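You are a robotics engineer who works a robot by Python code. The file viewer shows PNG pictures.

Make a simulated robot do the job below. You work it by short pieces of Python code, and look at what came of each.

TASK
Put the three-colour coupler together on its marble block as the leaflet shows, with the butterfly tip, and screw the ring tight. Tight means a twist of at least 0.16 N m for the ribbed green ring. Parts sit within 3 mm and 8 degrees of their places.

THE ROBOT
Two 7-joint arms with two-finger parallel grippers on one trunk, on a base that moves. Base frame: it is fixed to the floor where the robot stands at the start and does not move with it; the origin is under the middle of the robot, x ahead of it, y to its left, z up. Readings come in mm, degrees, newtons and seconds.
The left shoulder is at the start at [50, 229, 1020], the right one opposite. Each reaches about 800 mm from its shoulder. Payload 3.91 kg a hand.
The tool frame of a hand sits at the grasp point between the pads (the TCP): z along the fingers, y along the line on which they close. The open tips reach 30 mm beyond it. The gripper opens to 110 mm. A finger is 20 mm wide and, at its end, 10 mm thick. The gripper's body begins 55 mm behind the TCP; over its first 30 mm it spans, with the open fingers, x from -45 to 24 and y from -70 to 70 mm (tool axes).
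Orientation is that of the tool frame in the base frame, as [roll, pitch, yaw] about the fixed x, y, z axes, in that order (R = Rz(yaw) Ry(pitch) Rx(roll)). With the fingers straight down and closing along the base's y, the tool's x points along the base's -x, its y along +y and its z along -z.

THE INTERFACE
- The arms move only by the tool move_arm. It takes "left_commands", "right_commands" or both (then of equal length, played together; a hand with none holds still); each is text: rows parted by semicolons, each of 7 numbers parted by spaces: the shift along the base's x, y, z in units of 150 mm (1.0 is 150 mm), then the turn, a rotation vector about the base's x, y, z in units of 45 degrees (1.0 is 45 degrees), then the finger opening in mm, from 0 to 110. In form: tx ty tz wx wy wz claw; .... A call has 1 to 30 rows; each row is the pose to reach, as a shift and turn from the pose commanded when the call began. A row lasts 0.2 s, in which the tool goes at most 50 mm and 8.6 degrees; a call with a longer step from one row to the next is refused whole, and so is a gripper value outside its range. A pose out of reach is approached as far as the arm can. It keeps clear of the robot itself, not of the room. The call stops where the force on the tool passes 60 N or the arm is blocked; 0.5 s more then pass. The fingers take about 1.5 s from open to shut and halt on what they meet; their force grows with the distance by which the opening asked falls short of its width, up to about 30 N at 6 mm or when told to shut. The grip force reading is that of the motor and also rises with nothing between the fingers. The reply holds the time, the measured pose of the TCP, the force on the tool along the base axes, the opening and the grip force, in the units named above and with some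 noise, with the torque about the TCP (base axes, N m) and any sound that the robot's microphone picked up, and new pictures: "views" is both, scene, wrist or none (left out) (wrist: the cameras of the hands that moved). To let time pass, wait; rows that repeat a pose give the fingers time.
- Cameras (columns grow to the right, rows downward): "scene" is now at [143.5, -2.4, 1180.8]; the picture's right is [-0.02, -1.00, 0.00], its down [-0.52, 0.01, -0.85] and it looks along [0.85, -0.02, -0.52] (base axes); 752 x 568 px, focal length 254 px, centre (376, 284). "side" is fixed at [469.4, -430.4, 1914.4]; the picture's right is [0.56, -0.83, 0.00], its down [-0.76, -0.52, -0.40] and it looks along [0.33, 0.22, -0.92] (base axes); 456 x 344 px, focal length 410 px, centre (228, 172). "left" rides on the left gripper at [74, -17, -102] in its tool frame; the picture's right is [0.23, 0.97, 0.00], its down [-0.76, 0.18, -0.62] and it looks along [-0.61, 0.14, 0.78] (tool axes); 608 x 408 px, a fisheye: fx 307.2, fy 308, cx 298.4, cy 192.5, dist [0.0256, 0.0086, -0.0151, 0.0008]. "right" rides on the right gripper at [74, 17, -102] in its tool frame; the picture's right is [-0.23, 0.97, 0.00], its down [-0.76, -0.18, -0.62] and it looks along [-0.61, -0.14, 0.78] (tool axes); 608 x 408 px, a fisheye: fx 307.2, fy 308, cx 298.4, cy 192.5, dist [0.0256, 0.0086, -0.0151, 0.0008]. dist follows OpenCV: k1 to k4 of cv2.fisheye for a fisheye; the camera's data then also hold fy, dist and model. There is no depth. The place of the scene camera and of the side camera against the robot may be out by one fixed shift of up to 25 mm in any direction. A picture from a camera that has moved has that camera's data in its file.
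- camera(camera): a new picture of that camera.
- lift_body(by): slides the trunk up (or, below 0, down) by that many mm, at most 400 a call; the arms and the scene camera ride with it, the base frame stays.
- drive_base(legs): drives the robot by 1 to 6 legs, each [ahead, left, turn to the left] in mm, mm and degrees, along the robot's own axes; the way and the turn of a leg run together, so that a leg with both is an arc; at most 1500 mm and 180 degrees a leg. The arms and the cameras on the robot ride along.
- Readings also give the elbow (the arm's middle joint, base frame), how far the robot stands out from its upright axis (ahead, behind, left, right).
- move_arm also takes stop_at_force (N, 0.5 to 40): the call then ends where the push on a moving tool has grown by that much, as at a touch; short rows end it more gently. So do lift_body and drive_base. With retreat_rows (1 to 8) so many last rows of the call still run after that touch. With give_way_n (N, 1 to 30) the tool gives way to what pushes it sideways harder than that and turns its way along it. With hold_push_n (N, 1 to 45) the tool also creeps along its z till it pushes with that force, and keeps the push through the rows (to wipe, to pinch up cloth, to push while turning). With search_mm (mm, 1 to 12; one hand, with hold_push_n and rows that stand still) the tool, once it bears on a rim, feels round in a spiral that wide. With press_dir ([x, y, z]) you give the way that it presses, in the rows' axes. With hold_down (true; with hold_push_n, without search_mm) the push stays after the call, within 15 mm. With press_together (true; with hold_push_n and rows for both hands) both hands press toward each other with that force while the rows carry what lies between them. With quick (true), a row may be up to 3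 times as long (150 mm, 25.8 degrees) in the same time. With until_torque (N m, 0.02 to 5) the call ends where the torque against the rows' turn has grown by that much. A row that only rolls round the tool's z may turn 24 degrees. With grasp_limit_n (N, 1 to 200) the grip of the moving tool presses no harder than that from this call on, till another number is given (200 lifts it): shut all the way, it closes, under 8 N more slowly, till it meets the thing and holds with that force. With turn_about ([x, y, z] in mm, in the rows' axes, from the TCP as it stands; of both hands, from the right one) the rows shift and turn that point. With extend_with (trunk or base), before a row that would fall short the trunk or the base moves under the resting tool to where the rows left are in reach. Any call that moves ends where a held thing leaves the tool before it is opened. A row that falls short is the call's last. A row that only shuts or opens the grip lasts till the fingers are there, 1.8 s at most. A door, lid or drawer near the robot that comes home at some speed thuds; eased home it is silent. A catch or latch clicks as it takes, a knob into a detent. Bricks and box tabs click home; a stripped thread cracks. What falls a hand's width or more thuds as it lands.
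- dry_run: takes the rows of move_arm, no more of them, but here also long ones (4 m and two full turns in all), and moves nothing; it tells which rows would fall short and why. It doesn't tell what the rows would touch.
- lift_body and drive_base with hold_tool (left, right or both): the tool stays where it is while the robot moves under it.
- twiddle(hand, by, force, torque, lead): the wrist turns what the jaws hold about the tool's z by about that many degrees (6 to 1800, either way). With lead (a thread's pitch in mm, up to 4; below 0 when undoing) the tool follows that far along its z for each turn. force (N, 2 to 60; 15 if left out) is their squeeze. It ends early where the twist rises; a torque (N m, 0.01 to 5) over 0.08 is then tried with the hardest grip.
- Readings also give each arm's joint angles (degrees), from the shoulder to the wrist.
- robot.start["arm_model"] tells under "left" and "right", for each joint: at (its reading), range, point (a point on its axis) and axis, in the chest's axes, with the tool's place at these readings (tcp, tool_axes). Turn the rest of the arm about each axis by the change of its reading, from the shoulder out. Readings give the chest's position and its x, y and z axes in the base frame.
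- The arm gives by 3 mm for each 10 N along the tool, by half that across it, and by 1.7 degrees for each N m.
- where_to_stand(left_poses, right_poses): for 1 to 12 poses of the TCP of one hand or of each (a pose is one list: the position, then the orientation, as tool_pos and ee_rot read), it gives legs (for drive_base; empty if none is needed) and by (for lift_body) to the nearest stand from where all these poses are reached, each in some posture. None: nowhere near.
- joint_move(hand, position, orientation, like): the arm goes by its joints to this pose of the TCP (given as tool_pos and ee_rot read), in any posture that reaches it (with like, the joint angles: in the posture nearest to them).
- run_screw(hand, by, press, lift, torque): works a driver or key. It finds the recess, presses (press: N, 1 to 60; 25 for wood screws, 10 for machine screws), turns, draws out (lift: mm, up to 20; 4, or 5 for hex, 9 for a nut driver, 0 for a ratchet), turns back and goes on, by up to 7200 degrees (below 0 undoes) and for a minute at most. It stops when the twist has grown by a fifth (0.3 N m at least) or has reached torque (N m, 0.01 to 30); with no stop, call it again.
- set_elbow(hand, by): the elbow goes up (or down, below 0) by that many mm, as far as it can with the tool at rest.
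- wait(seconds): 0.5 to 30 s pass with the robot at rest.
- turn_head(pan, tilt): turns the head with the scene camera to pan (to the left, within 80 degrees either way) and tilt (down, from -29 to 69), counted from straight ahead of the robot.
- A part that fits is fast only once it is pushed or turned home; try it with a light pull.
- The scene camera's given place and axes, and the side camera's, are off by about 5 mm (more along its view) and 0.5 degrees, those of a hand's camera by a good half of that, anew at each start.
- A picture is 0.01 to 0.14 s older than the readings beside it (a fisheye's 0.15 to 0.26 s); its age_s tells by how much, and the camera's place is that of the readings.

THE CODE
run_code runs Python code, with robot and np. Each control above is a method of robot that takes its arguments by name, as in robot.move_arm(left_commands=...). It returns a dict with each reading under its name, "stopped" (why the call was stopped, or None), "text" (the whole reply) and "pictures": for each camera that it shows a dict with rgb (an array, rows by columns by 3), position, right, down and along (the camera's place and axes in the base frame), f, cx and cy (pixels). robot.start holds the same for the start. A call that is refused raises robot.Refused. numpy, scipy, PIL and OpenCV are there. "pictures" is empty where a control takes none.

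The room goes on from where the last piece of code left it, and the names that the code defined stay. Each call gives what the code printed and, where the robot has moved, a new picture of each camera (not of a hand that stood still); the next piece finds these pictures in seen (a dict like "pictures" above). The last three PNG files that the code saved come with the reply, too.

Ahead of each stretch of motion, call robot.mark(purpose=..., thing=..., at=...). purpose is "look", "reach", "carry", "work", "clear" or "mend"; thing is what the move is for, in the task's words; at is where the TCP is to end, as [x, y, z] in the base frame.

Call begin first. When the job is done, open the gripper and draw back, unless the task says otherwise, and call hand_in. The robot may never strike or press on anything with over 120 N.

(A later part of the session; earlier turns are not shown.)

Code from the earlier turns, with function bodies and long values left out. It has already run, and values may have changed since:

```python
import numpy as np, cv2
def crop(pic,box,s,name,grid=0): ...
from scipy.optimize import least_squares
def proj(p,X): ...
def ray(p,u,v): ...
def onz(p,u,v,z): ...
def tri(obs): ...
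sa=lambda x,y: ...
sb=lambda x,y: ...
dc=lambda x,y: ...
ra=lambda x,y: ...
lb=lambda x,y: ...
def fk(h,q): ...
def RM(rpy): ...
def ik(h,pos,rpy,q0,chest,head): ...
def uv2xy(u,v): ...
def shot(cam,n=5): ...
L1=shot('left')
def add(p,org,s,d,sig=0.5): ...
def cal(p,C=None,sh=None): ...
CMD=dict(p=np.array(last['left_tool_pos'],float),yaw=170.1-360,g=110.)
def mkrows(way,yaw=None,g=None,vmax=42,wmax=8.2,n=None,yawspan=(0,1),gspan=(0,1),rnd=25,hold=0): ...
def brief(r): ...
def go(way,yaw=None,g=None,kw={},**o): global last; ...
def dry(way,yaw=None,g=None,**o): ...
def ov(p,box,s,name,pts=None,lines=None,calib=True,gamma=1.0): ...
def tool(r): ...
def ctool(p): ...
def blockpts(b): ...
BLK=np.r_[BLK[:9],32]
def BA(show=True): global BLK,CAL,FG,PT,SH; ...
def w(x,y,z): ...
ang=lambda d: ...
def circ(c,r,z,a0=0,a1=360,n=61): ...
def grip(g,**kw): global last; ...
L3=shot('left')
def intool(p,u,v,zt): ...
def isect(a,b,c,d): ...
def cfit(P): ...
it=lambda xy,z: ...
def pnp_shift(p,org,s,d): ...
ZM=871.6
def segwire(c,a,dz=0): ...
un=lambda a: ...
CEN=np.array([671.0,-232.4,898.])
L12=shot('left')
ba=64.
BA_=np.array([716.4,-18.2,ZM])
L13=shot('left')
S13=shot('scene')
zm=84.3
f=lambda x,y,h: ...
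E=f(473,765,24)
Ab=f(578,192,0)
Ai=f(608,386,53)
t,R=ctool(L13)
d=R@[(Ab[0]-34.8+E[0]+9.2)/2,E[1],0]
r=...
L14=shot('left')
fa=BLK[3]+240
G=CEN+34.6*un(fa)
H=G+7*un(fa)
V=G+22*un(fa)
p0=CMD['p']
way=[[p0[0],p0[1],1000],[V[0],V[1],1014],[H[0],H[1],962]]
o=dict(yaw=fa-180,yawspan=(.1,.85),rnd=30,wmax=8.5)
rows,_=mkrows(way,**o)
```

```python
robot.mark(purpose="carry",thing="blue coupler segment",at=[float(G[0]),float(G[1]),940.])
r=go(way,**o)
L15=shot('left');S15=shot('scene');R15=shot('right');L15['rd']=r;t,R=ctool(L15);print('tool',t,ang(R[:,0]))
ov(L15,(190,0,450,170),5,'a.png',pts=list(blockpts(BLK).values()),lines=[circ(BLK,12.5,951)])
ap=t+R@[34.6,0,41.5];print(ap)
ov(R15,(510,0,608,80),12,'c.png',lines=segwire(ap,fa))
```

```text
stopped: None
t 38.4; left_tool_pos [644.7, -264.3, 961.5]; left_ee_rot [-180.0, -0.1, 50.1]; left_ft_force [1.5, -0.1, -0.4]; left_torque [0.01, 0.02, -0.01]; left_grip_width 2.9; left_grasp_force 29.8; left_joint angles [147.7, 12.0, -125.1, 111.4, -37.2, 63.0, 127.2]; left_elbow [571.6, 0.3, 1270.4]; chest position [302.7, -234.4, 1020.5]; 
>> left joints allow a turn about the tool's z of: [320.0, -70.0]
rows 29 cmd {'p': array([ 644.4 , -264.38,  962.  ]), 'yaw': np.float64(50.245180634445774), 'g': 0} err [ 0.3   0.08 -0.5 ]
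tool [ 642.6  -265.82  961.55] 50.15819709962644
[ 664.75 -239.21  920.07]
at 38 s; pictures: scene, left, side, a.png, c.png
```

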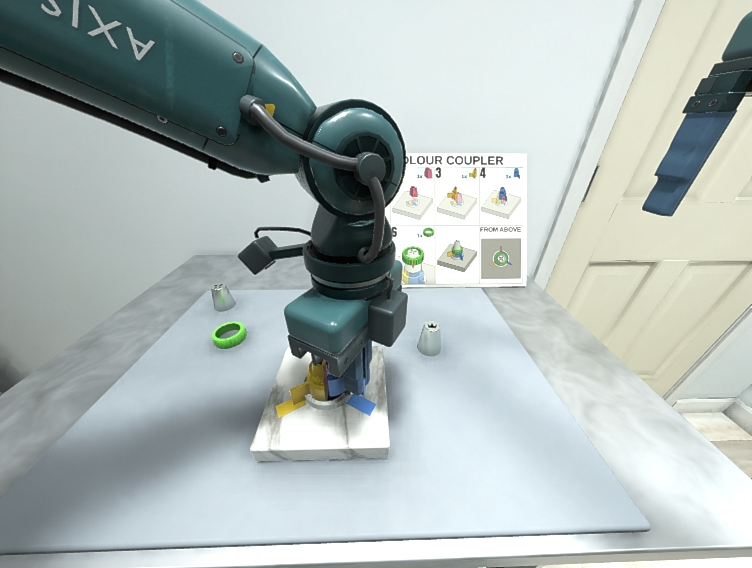

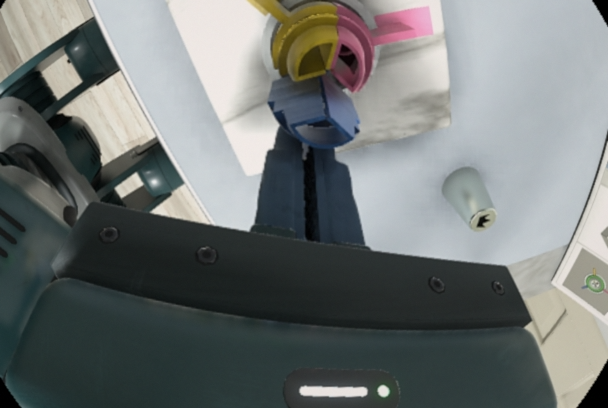

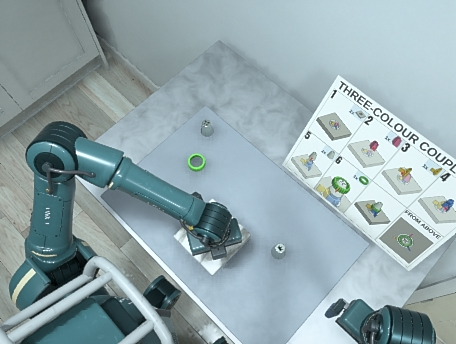

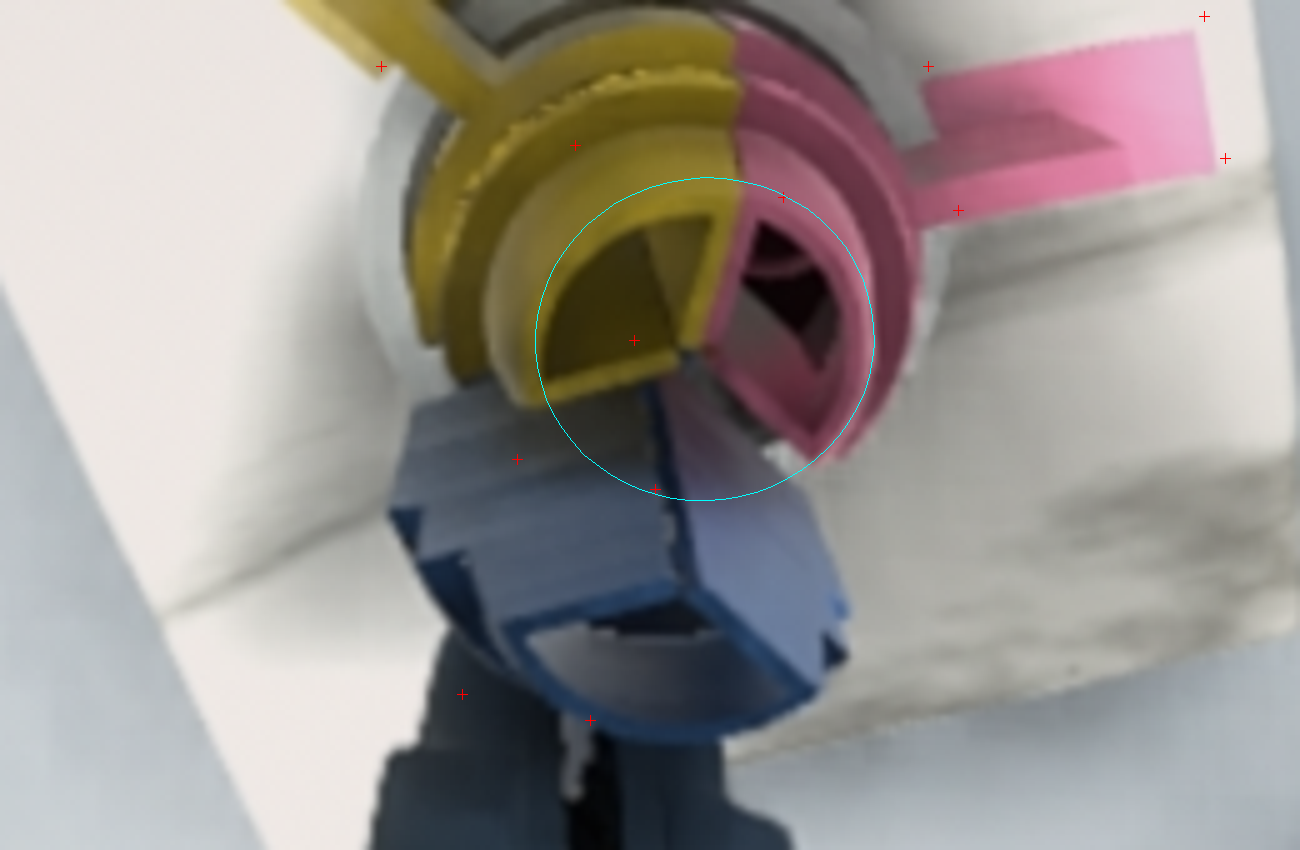

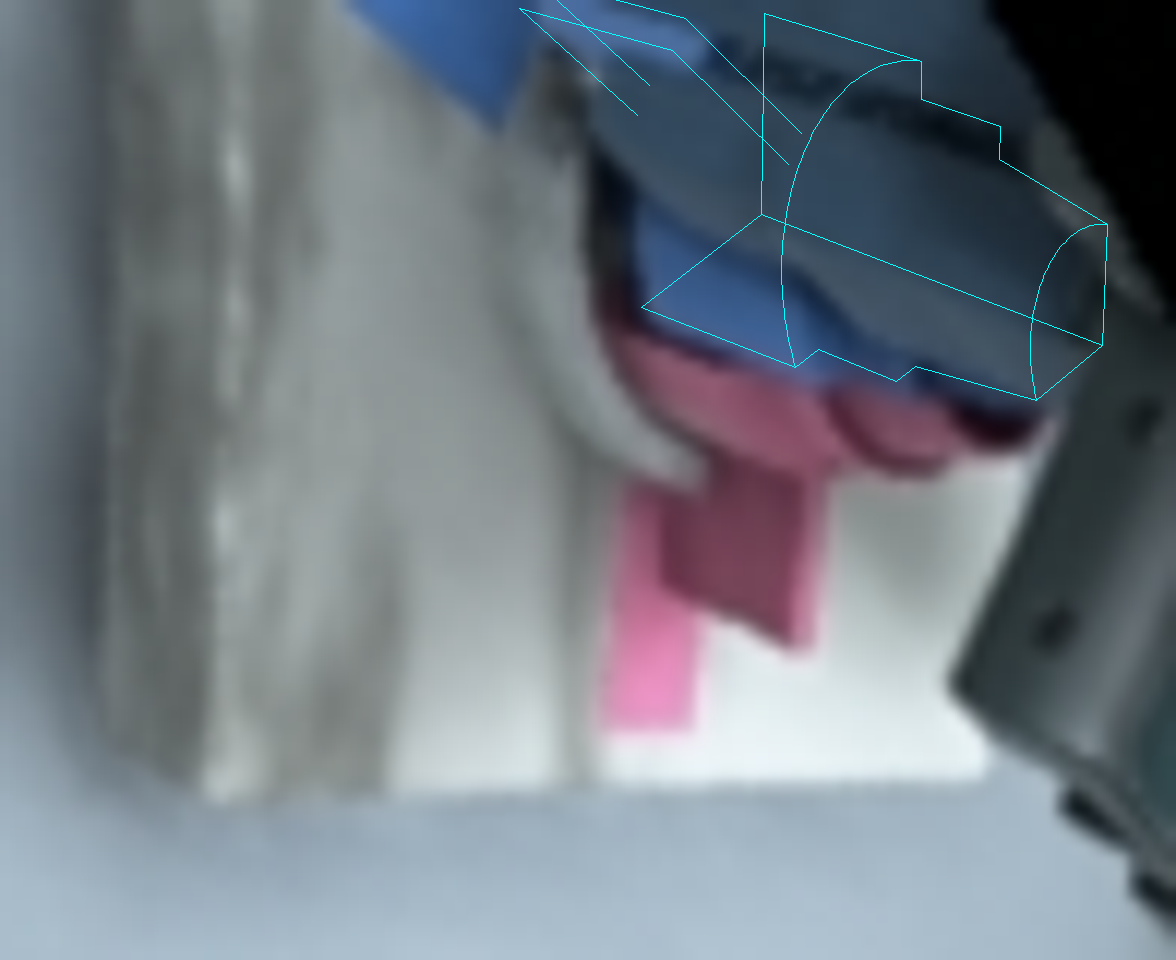

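```python
def pnp_xy(p,org,s,d,dz=0):
    bp=blockpts(BLK);bp['top']=BLK[:3]+[0,0,53.5];q=cal(p)
    f=lambda x:np.r_[np.concatenate([proj(q,bp[k]-x)[0]-(np.array(org)+np.array(v)/s) for k,v in d.items()]),(x[2]-dz)/1.5]
    r=least_squares(f,np.zeros(3));print('shift',r.x,'res',r.fun.round(1));p2=dict(p);p2['position']=p['position']+r.x;return p2
L15c=pnp_xy(L15,(190,0),5,dict(pL=(1195,29),pR=(1217,174),p4=(921,82),y4=(376,80)))
t,R=ctool(L15c);print('tool',t,'centre in tool',R.T@(BLK[:3]-t),'top centre',intool(L15,190+690/5,353/5,t[2]-951.4))
ov(L15,(555,240,608,320),14,'a.png')
```

```text
shift [1.33 1.15 0.18] res [ 0.2  0.2  0.1 -0.4 -0.2 -0.2 -0.   0.4  0.1]
tool [ 643.93 -264.67  961.74] centre in tool [41.64  0.2  63.81] top centre [42.52 -0.59 10.34]
at 38 s; pictures: a.png
```

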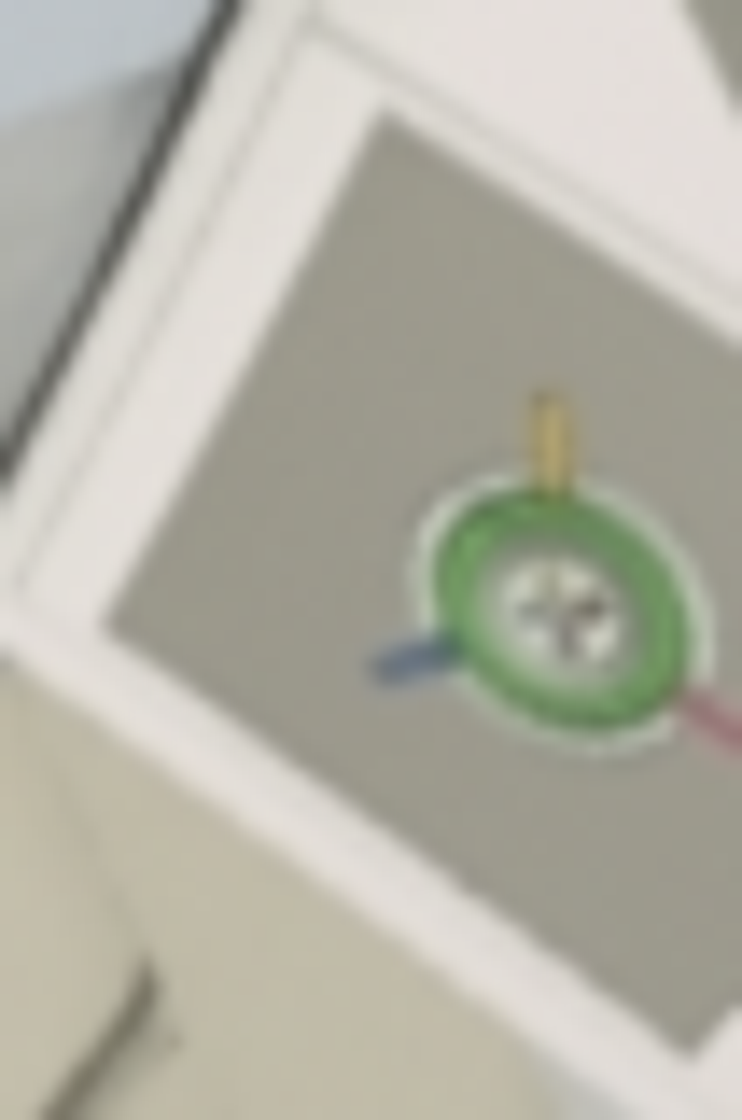

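```python
p0=CMD['p'].copy();d=R@[6.9,0.1,0];d[2]=0;T=p0+d
robot.mark(purpose="carry",thing="blue coupler segment",at=[float(T[0]),float(T[1]),940.])
r=go([T+[0,0,-7],T+[0,0,-25.5]],vmax=5,rnd=2,kw=dict(stop_at_force=8))
L16=shot('left');S16=shot('scene');R16=shot('right');t,R=ctool(L16);print('tool',t,ang(R[:,0]),'apex',t+R@[34.6,0,41.5],BLK[:3])
ov(L16,(200,0,460,180),5,'a.png',pts=list(blockpts(BLK).values()),gamma=.75)
ov(S16,(265,310,390,430),8,'b.png')
```

```text
stopped: stopped in row 8 (left hand): the force on the tool changed by as much as was asked; the commanded pose now lies on the row's line, as far along as the tool got
t 40.5; left_tool_pos [650.2, -259.3, 940.5]; left_ee_rot [-180.0, -0.1, 50.1]; left_ft_force [0.2, 0.2, 0.0]; left_torque [-0.01, -0.03, 0.0]; left_grip_width 2.9; left_grasp_force 29.7; left_joint angles [146.0, 11.9, -127.1, 113.0, -39.4, 59.9, 127.5]; left_elbow [581.0, -0.8, 1267.8]; chest position [302.7, -234.4, 1020.5]; 
>> left joints allow a turn about the tool's z of: [320.0, -70.0]
>> stopped in row 8 (left hand): the force on the tool changed by as much as was asked; the commanded pose now lies on the row's line, as far along as the tool got
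rows 8 cmd {'p': array([ 648.89, -259.15,  936.5 ]), 'yaw': np.float64(50.245180634445774), 'g': 0} err [ 1.31 -0.15  4.  ]
tool [ 647.94 -259.57  940.51] 50.192446134172435 apex [ 670.15 -232.96  899.06] [ 670.74 -232.77  897.94]
at 41 s; pictures: scene, left, side, a.png, b.png
```

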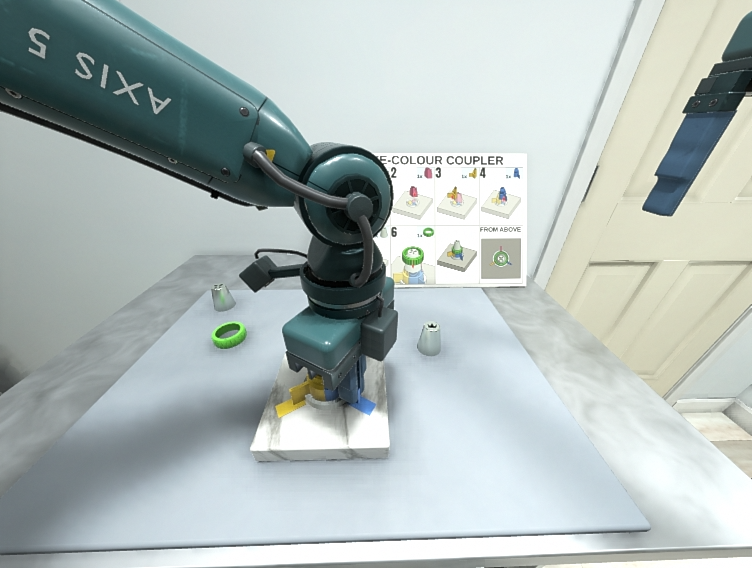

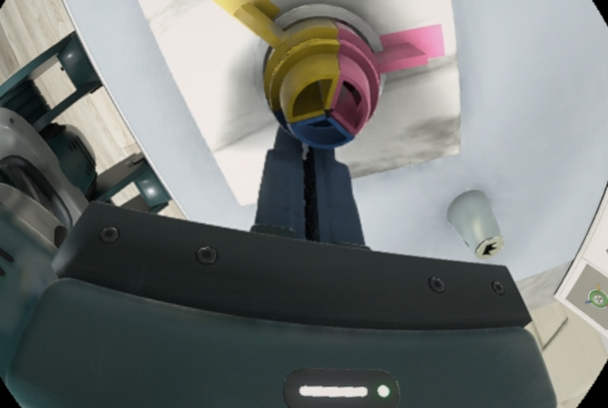

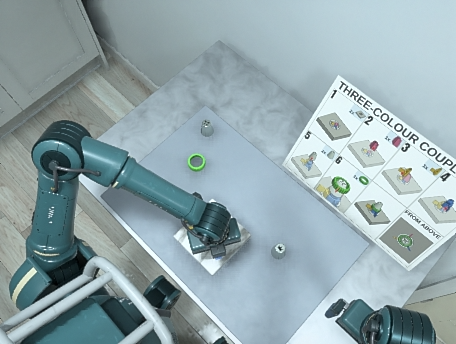

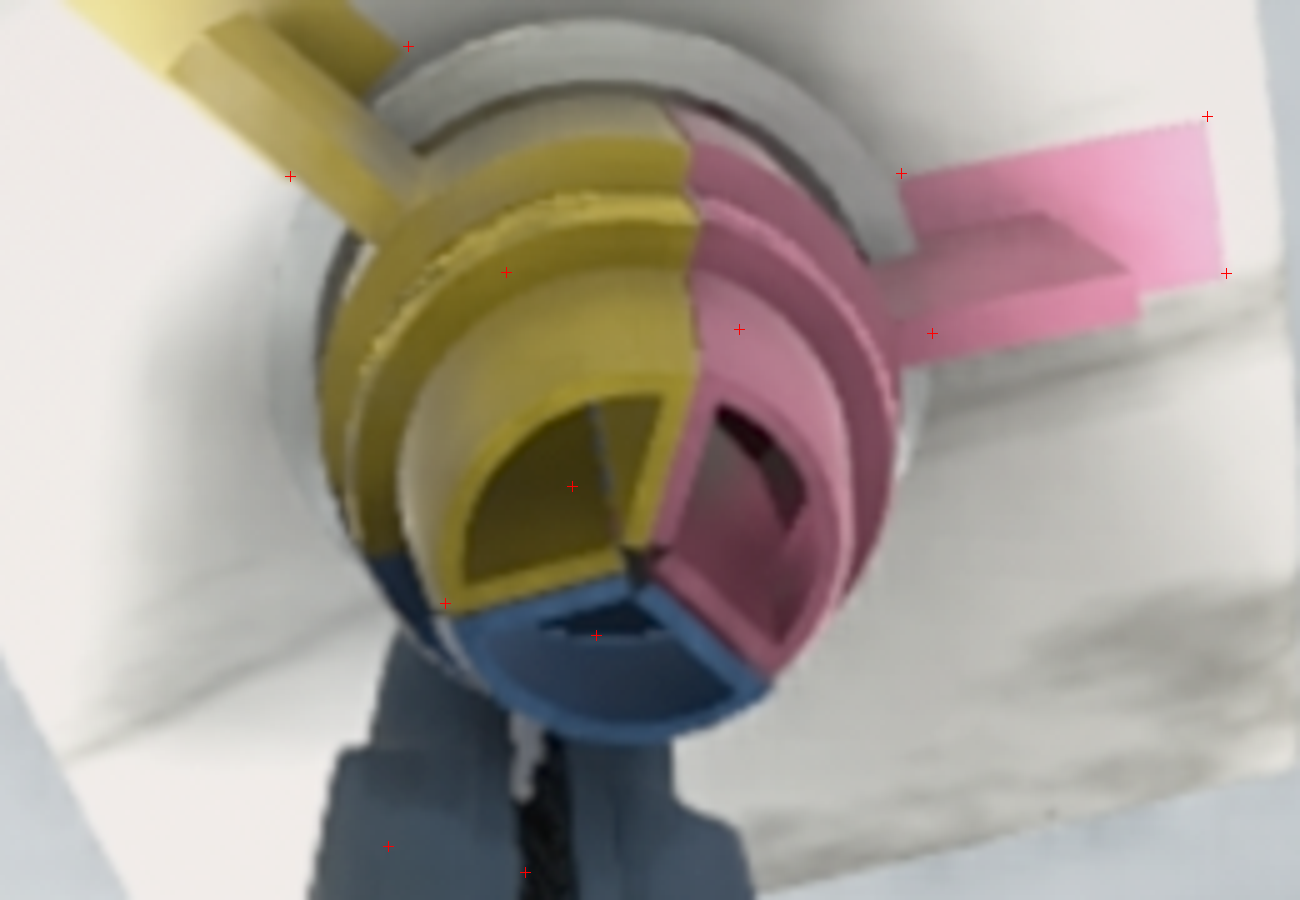

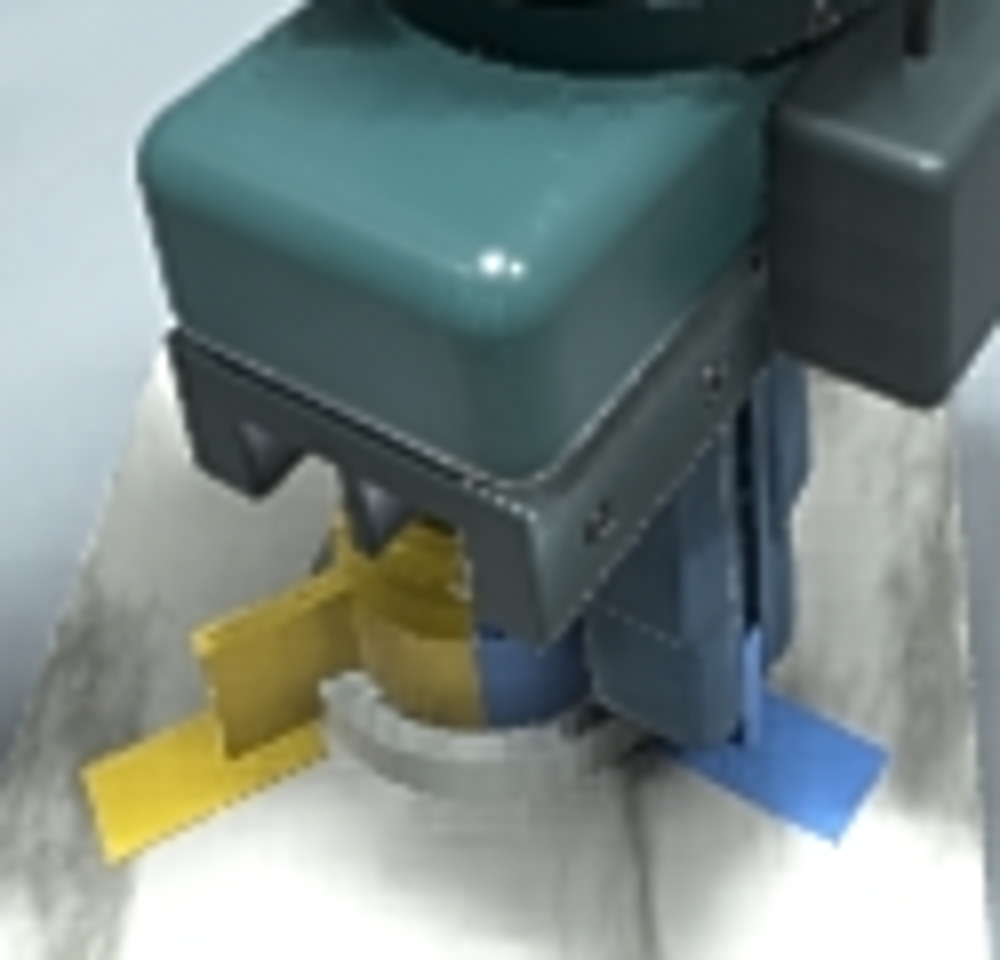

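```python
ZT=914.8
q=cal(L13);W=[onz(q,x/6,y/6,ZT) for x,y in[(75,787),(116,850),(105,765),(138,817)]];print(np.array(W));print(ang(W[0]+W[1]-W[2]-W[3]),ang(W[1]-W[0])-90,ang(W[3]-W[2])-90)
q=cal(L1);W=[onz(q,345+x/7,35+y/7,ZT) for x,y in[(286,1062),(326,1063),(294,1036),(326,1036)]];print(np.array(W));print(ang(W[0]+W[1]-W[2]-W[3]),ang(W[1]-W[0])-90,ang(W[3]-W[2])-90)
TB=PT['tipB'];RG=PT['ring'];TS=PT['tipS']
wl=[circ(TB,12,ZT),circ(TB,17.5,ZM),circ(TS,12,ZT),circ(TS,17.5,ZM),circ(RG,18.5,ZM+16),circ(RG,23,ZM+16),circ(RG,24,ZM)]
ov(L13,(0,0,180,160),6,'a.png',lines=wl)
ov(L3,(445,30,570,150),8,'b.png',lines=wl)
ov(L12,(535,70,608,160),11,'c.png',lines=wl)
```

```text
[[921.37 -44.66 914.8 ]
 [920.58 -35.51 914.8 ]
 [913.67 -44.96 914.8 ]
 [913.12 -37.64 914.8 ]]
9.095985894517693 4.924215925350637 4.3022368289447
[[921.89 -42.95 914.8 ]
 [921.58 -33.38 914.8 ]
 [914.57 -42.8  914.8 ]
 [914.08 -35.27 914.8 ]]
6.708886278420421 1.8493050203899912 3.705350496751464
at 41 s; pictures: a.png, b.png, c.png
```

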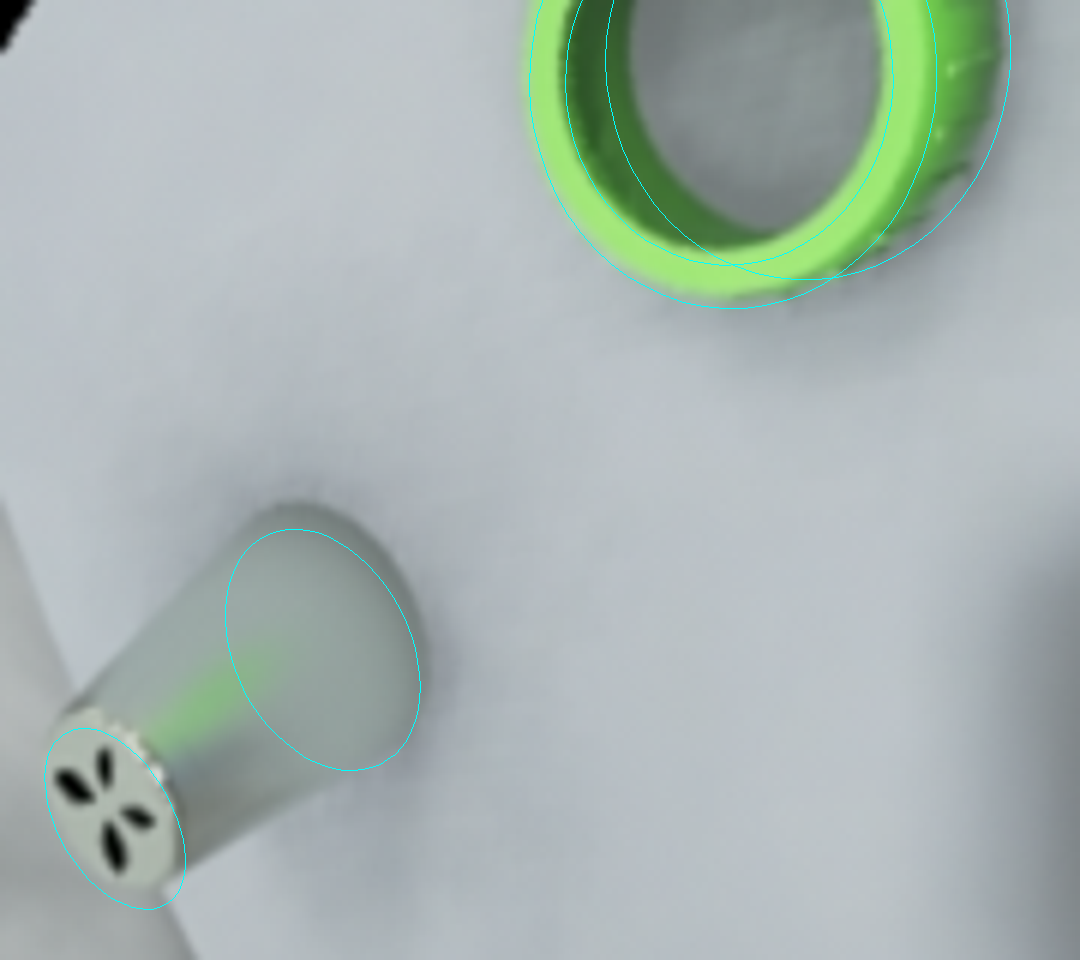

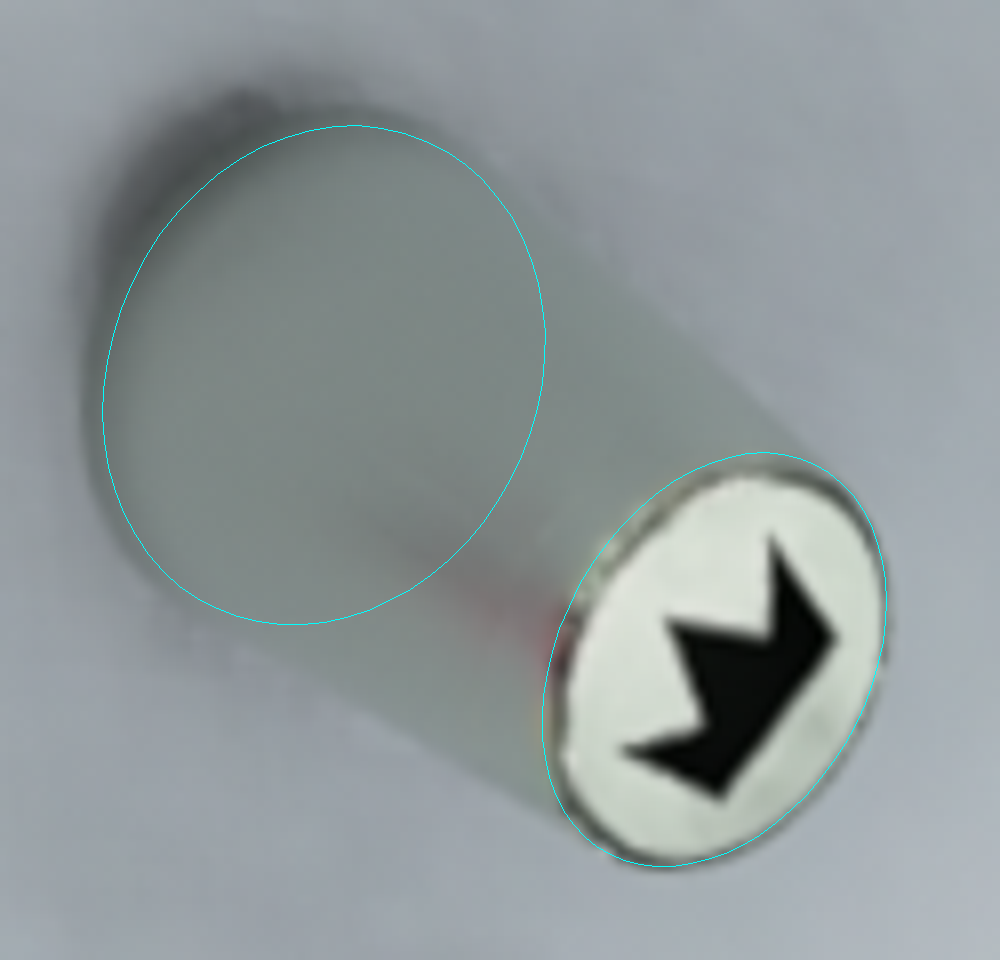

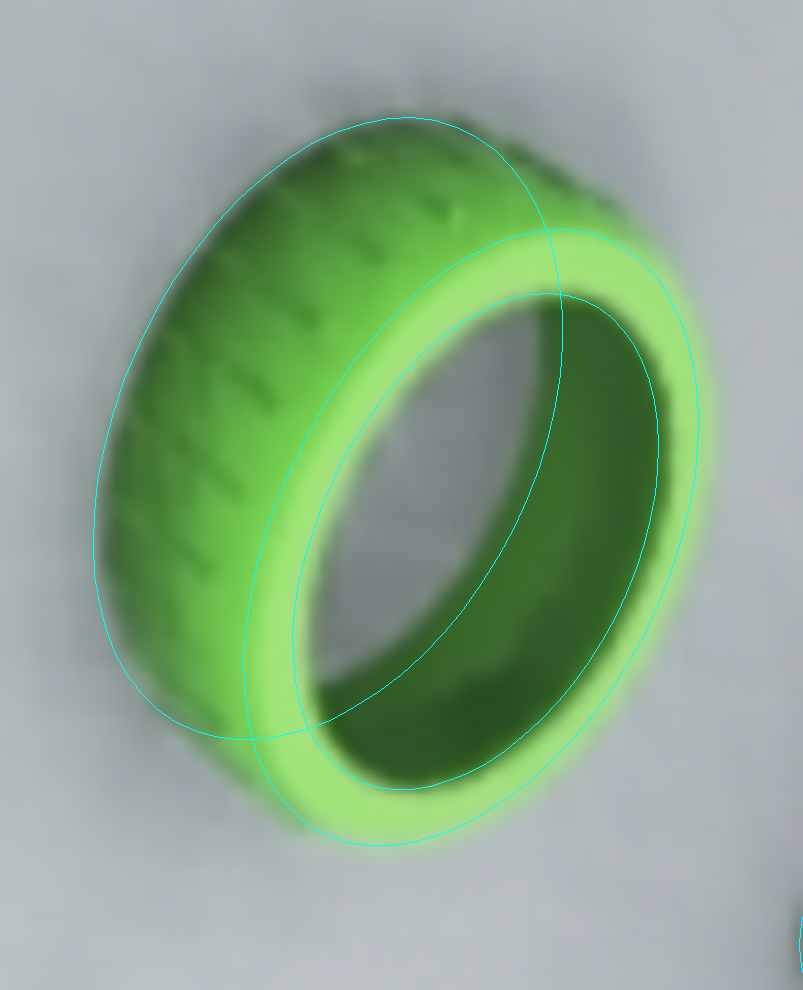

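```python
robot.mark(purpose="clear",thing="blue coupler segment",at=[649.,-259.2,940.5])
r=grip(26)
CMD['p']=np.array([648.9,-259.15,940.5])
G=np.array([918.,-39.3,920.])
robot.mark(purpose="reach",thing="butterfly tip",at=[float(x) for x in G])
r=go([[647.5,-260.8,1008],[G[0],G[1],1000],[G[0],G[1],958]],g=54,gspan=(.25,.8),rnd=25,vmax=36)
L17=shot('left');S17=shot('scene');t,R=ctool(L17);print('tool',t,ang(R[:,0]));L17['rd']=r
TB=np.array([917.5,-39.7,ZM])
ov(L17,(230,60,390,220),7,'a.png',lines=[circ(TB,12.3,ZT),circ(TB,19,ZM)])
ov(L17,(260,80,350,180),12,'c.png')
ov(S17,(280,320,380,420),11,'b.png')
```

```text
stopped: None
t 41.3; left_tool_pos [650.2, -259.3, 940.5]; left_ee_rot [-180.0, -0.1, 50.1]; left_ft_force [-0.4, 0.9, 0.1]; left_torque [0.01, 0.01, 0.03]; left_grip_width 25.9; left_grasp_force 0.0; left_joint angles [146.0, 11.9, -127.1, 113.0, -39.4, 59.9, 127.5]; left_elbow [581.0, -0.8, 1267.8]; chest position [302.8, -234.4, 1020.5]; 
>> left_mean force: [0.15, 0.21, 0.04]
>> right_mean force: [-0.31, 0.15, 0.15]
>> left joints allow a turn about the tool's z of: [320.0, -70.0]
stopped: None
t 45.1; left_tool_pos [917.7, -38.4, 957.9]; left_ee_rot [-179.8, 0.2, 50.5]; left_ft_force [0.1, 0.7, -0.3]; left_torque [-0.01, -0.03, 0.01]; left_grip_width 52.4; left_grasp_force 0.1; left_joint angles [120.7, 33.7, -124.7, 62.4, -60.1, 88.5, 80.9]; left_elbow [651.3, 96.8, 1148.7]; chest position [302.6, -234.0, 1021.7]; 
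>> left joints allow a turn about the tool's z of: [250.0, -90.0]
rows 17 cmd {'p': array([918. , -39.3, 958. ]), 'yaw': np.float64(50.245180634445774), 'g': 54} err [-0.3  0.9 -0.1]
tool [915.95 -39.64 957.42] 50.67261519892752
at 45 s; pictures: scene, left, side, a.png, c.png, b.png
```

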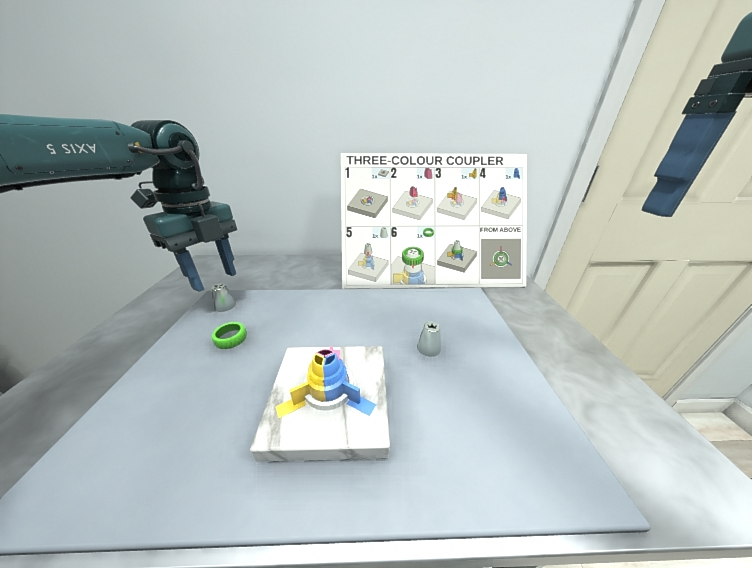

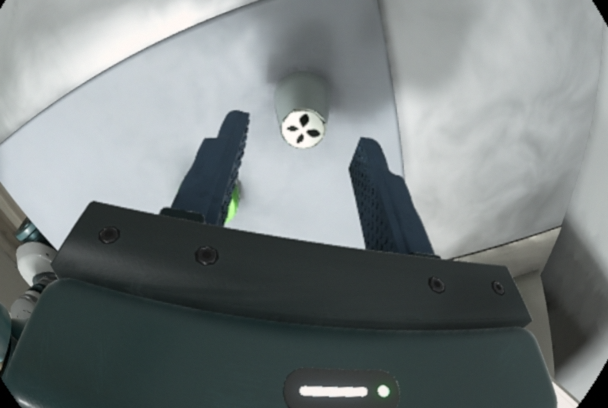

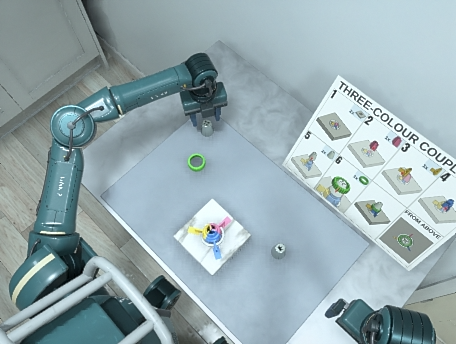

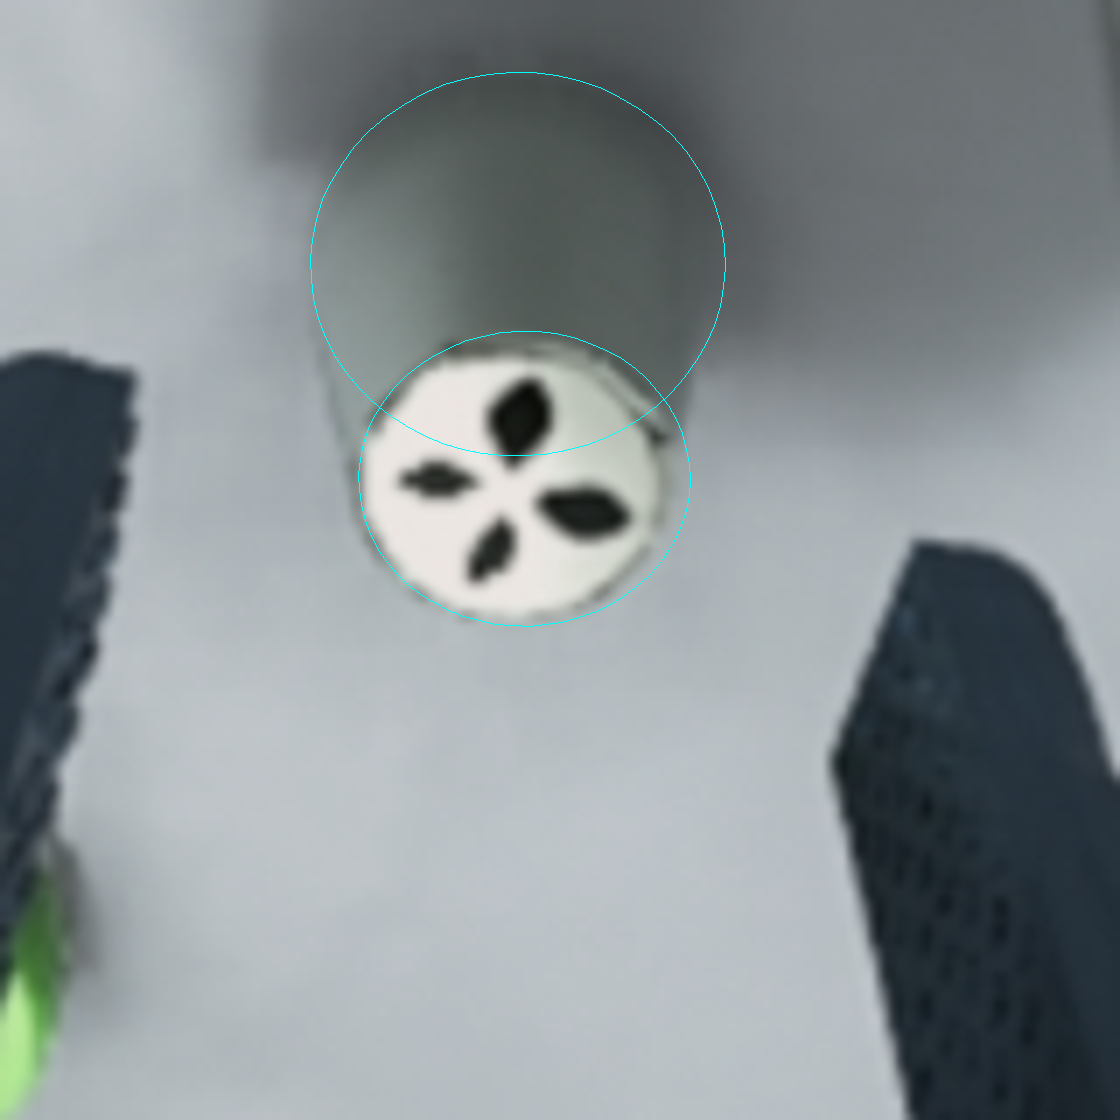

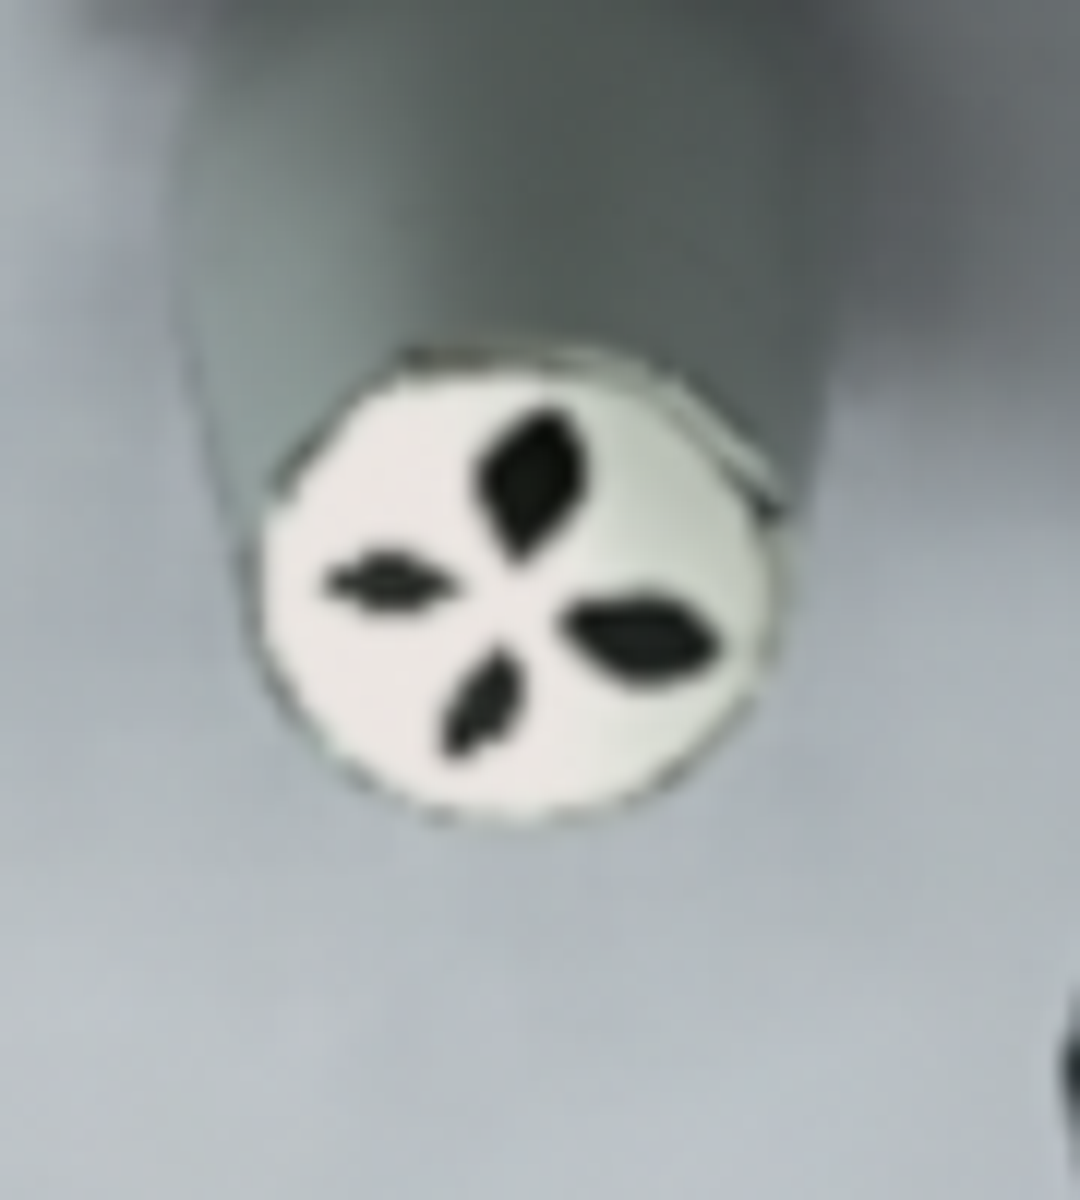

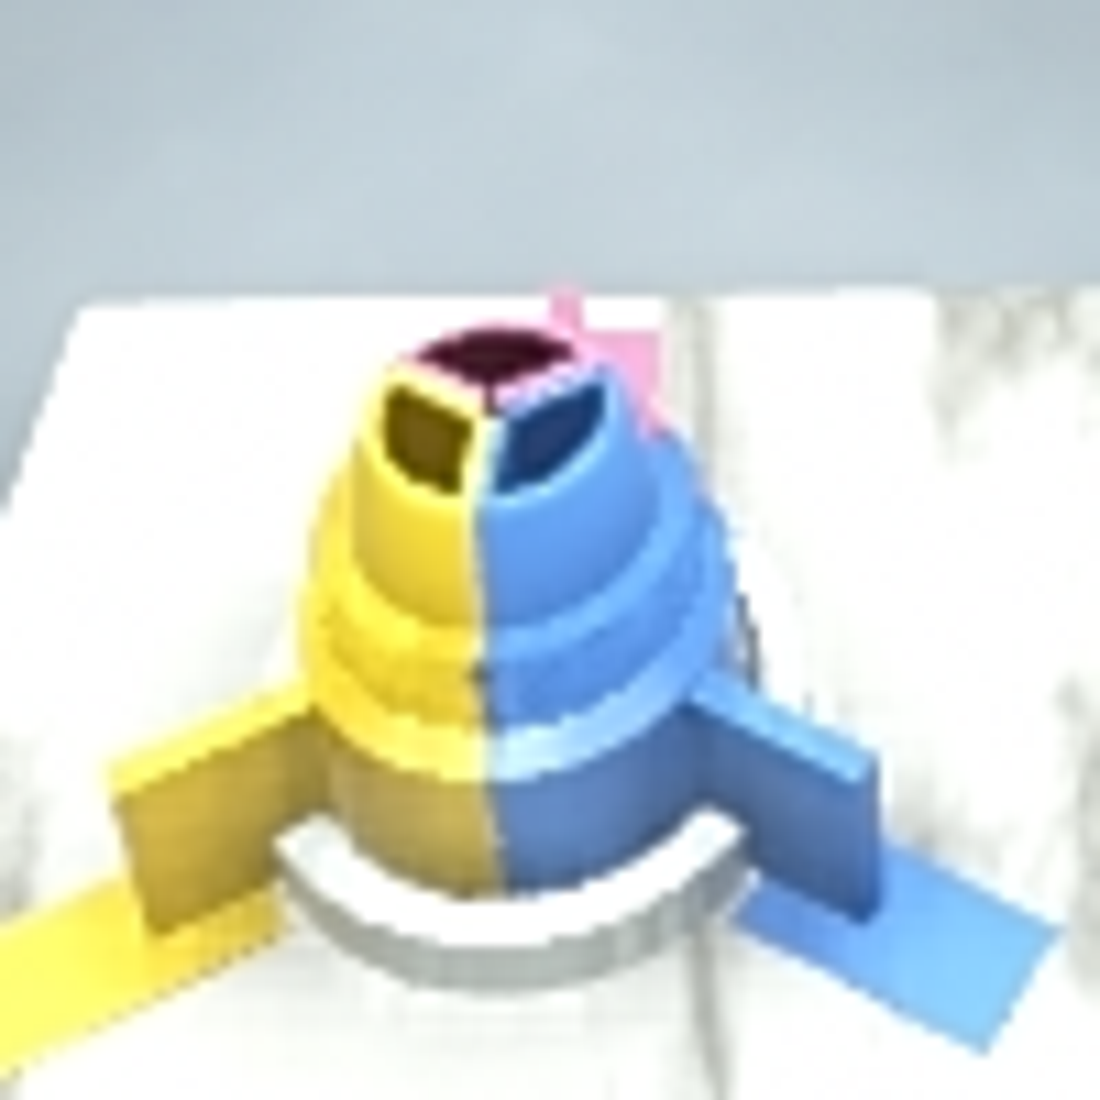

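```python
from scipy import ndimage as ndi
def wings(p,box,thr=70):
    g=p['rgb'].astype(float).mean(2)[box[1]:box[3],box[0]:box[2]];g=ndi.zoom(g,4,order=3,grid_mode=True,mode='nearest')
    lab,n=ndi.label(g<thr);out=[]
    for i in range(1,n+1):
        ys,xs=np.nonzero(lab==i)
        if len(xs)>100 and xs.min()>0 and ys.min()>0 and xs.max()<g.shape[1]-1 and ys.max()<g.shape[0]-1: out.append((len(xs)/16,box[0]+(xs.mean()+.5)/4,box[1]+(ys.mean()+.5)/4))
    return sorted(out,reverse=True)
def wingdir(p,box,z,thr=70):
    w=wings(p,box,thr);print(np.round(w,1).tolist());q=cal(p);W=[onz(q,u,v,z) for _,u,v in w[:4]]
    a=ang(W[0]+W[1]-W[2]-W[3]);f=lambda b:a+((b+90-a+90)%180-90)
    print('dir',a,f(ang(W[1]-W[0])),f(ang(W[3]-W[2])),'spans',np.linalg.norm(W[1]-W[0]),np.linalg.norm(W[3]-W[2]),'mean',np.mean(W,0));return a
wingdir(L17,(280,108,328,152),ZT,110)
t,R=ctool(L17);c=intool(L17,260+517/12,80+593/12,957.6-ZT);print(c)
d=R@[c[0],c[1],0];d[2]=0;G=CMD['p']+d+[0,0,-37]
robot.mark(purpose="reach",thing="butterfly tip",at=[float(x) for x in G])
r=go([G],g=46,n=4)
L18=shot('left');t,R=ctool(L18);print('tool',t,ang(R[:,0]))
ov(L18,(230,70,390,230),7,'a.png',lines=[circ(t,11.5,ZT),circ(t,19,ZM)])
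```

```text
[[76.1, 304.4, 120.0], [68.6, 313.6, 133.2], [31.4, 300.3, 138.8], [30.6, 292.6, 128.6], [8.9, 323.8, 122.2]]
dir 6.399514667303637 6.520413780919088 7.423174663784979 spans 9.019239863815955 7.278956147897888 mean [916.2  -39.77 914.8 ]
[ 0.59  0.54 42.8 ]
stopped: None
t 46.2; left_tool_pos [919.4, -39.5, 921.0]; left_ee_rot [-179.7, 0.1, 50.1]; left_ft_force [-1.1, 0.4, -0.3]; left_torque [0.03, -0.04, 0.0]; left_grip_width 46.4; left_grasp_force 0.1; left_joint angles [117.6, 34.8, -125.2, 64.9, -61.7, 84.2, 81.6]; left_elbow [658.3, 100.3, 1134.8]; chest position [302.6, -234.0, 1021.8]; 
>> left joints allow a turn about the tool's z of: [250.0, -90.0]
rows 4 cmd {'p': array([918.79, -39.19, 921.  ]), 'yaw': np.float64(50.245180634445774), 'g': 46} err [ 0.61 -0.31  0.  ]
tool [917.11 -39.78 921.79] 50.12582523134178
at 46 s; pictures: scene, left, side, a.png
```

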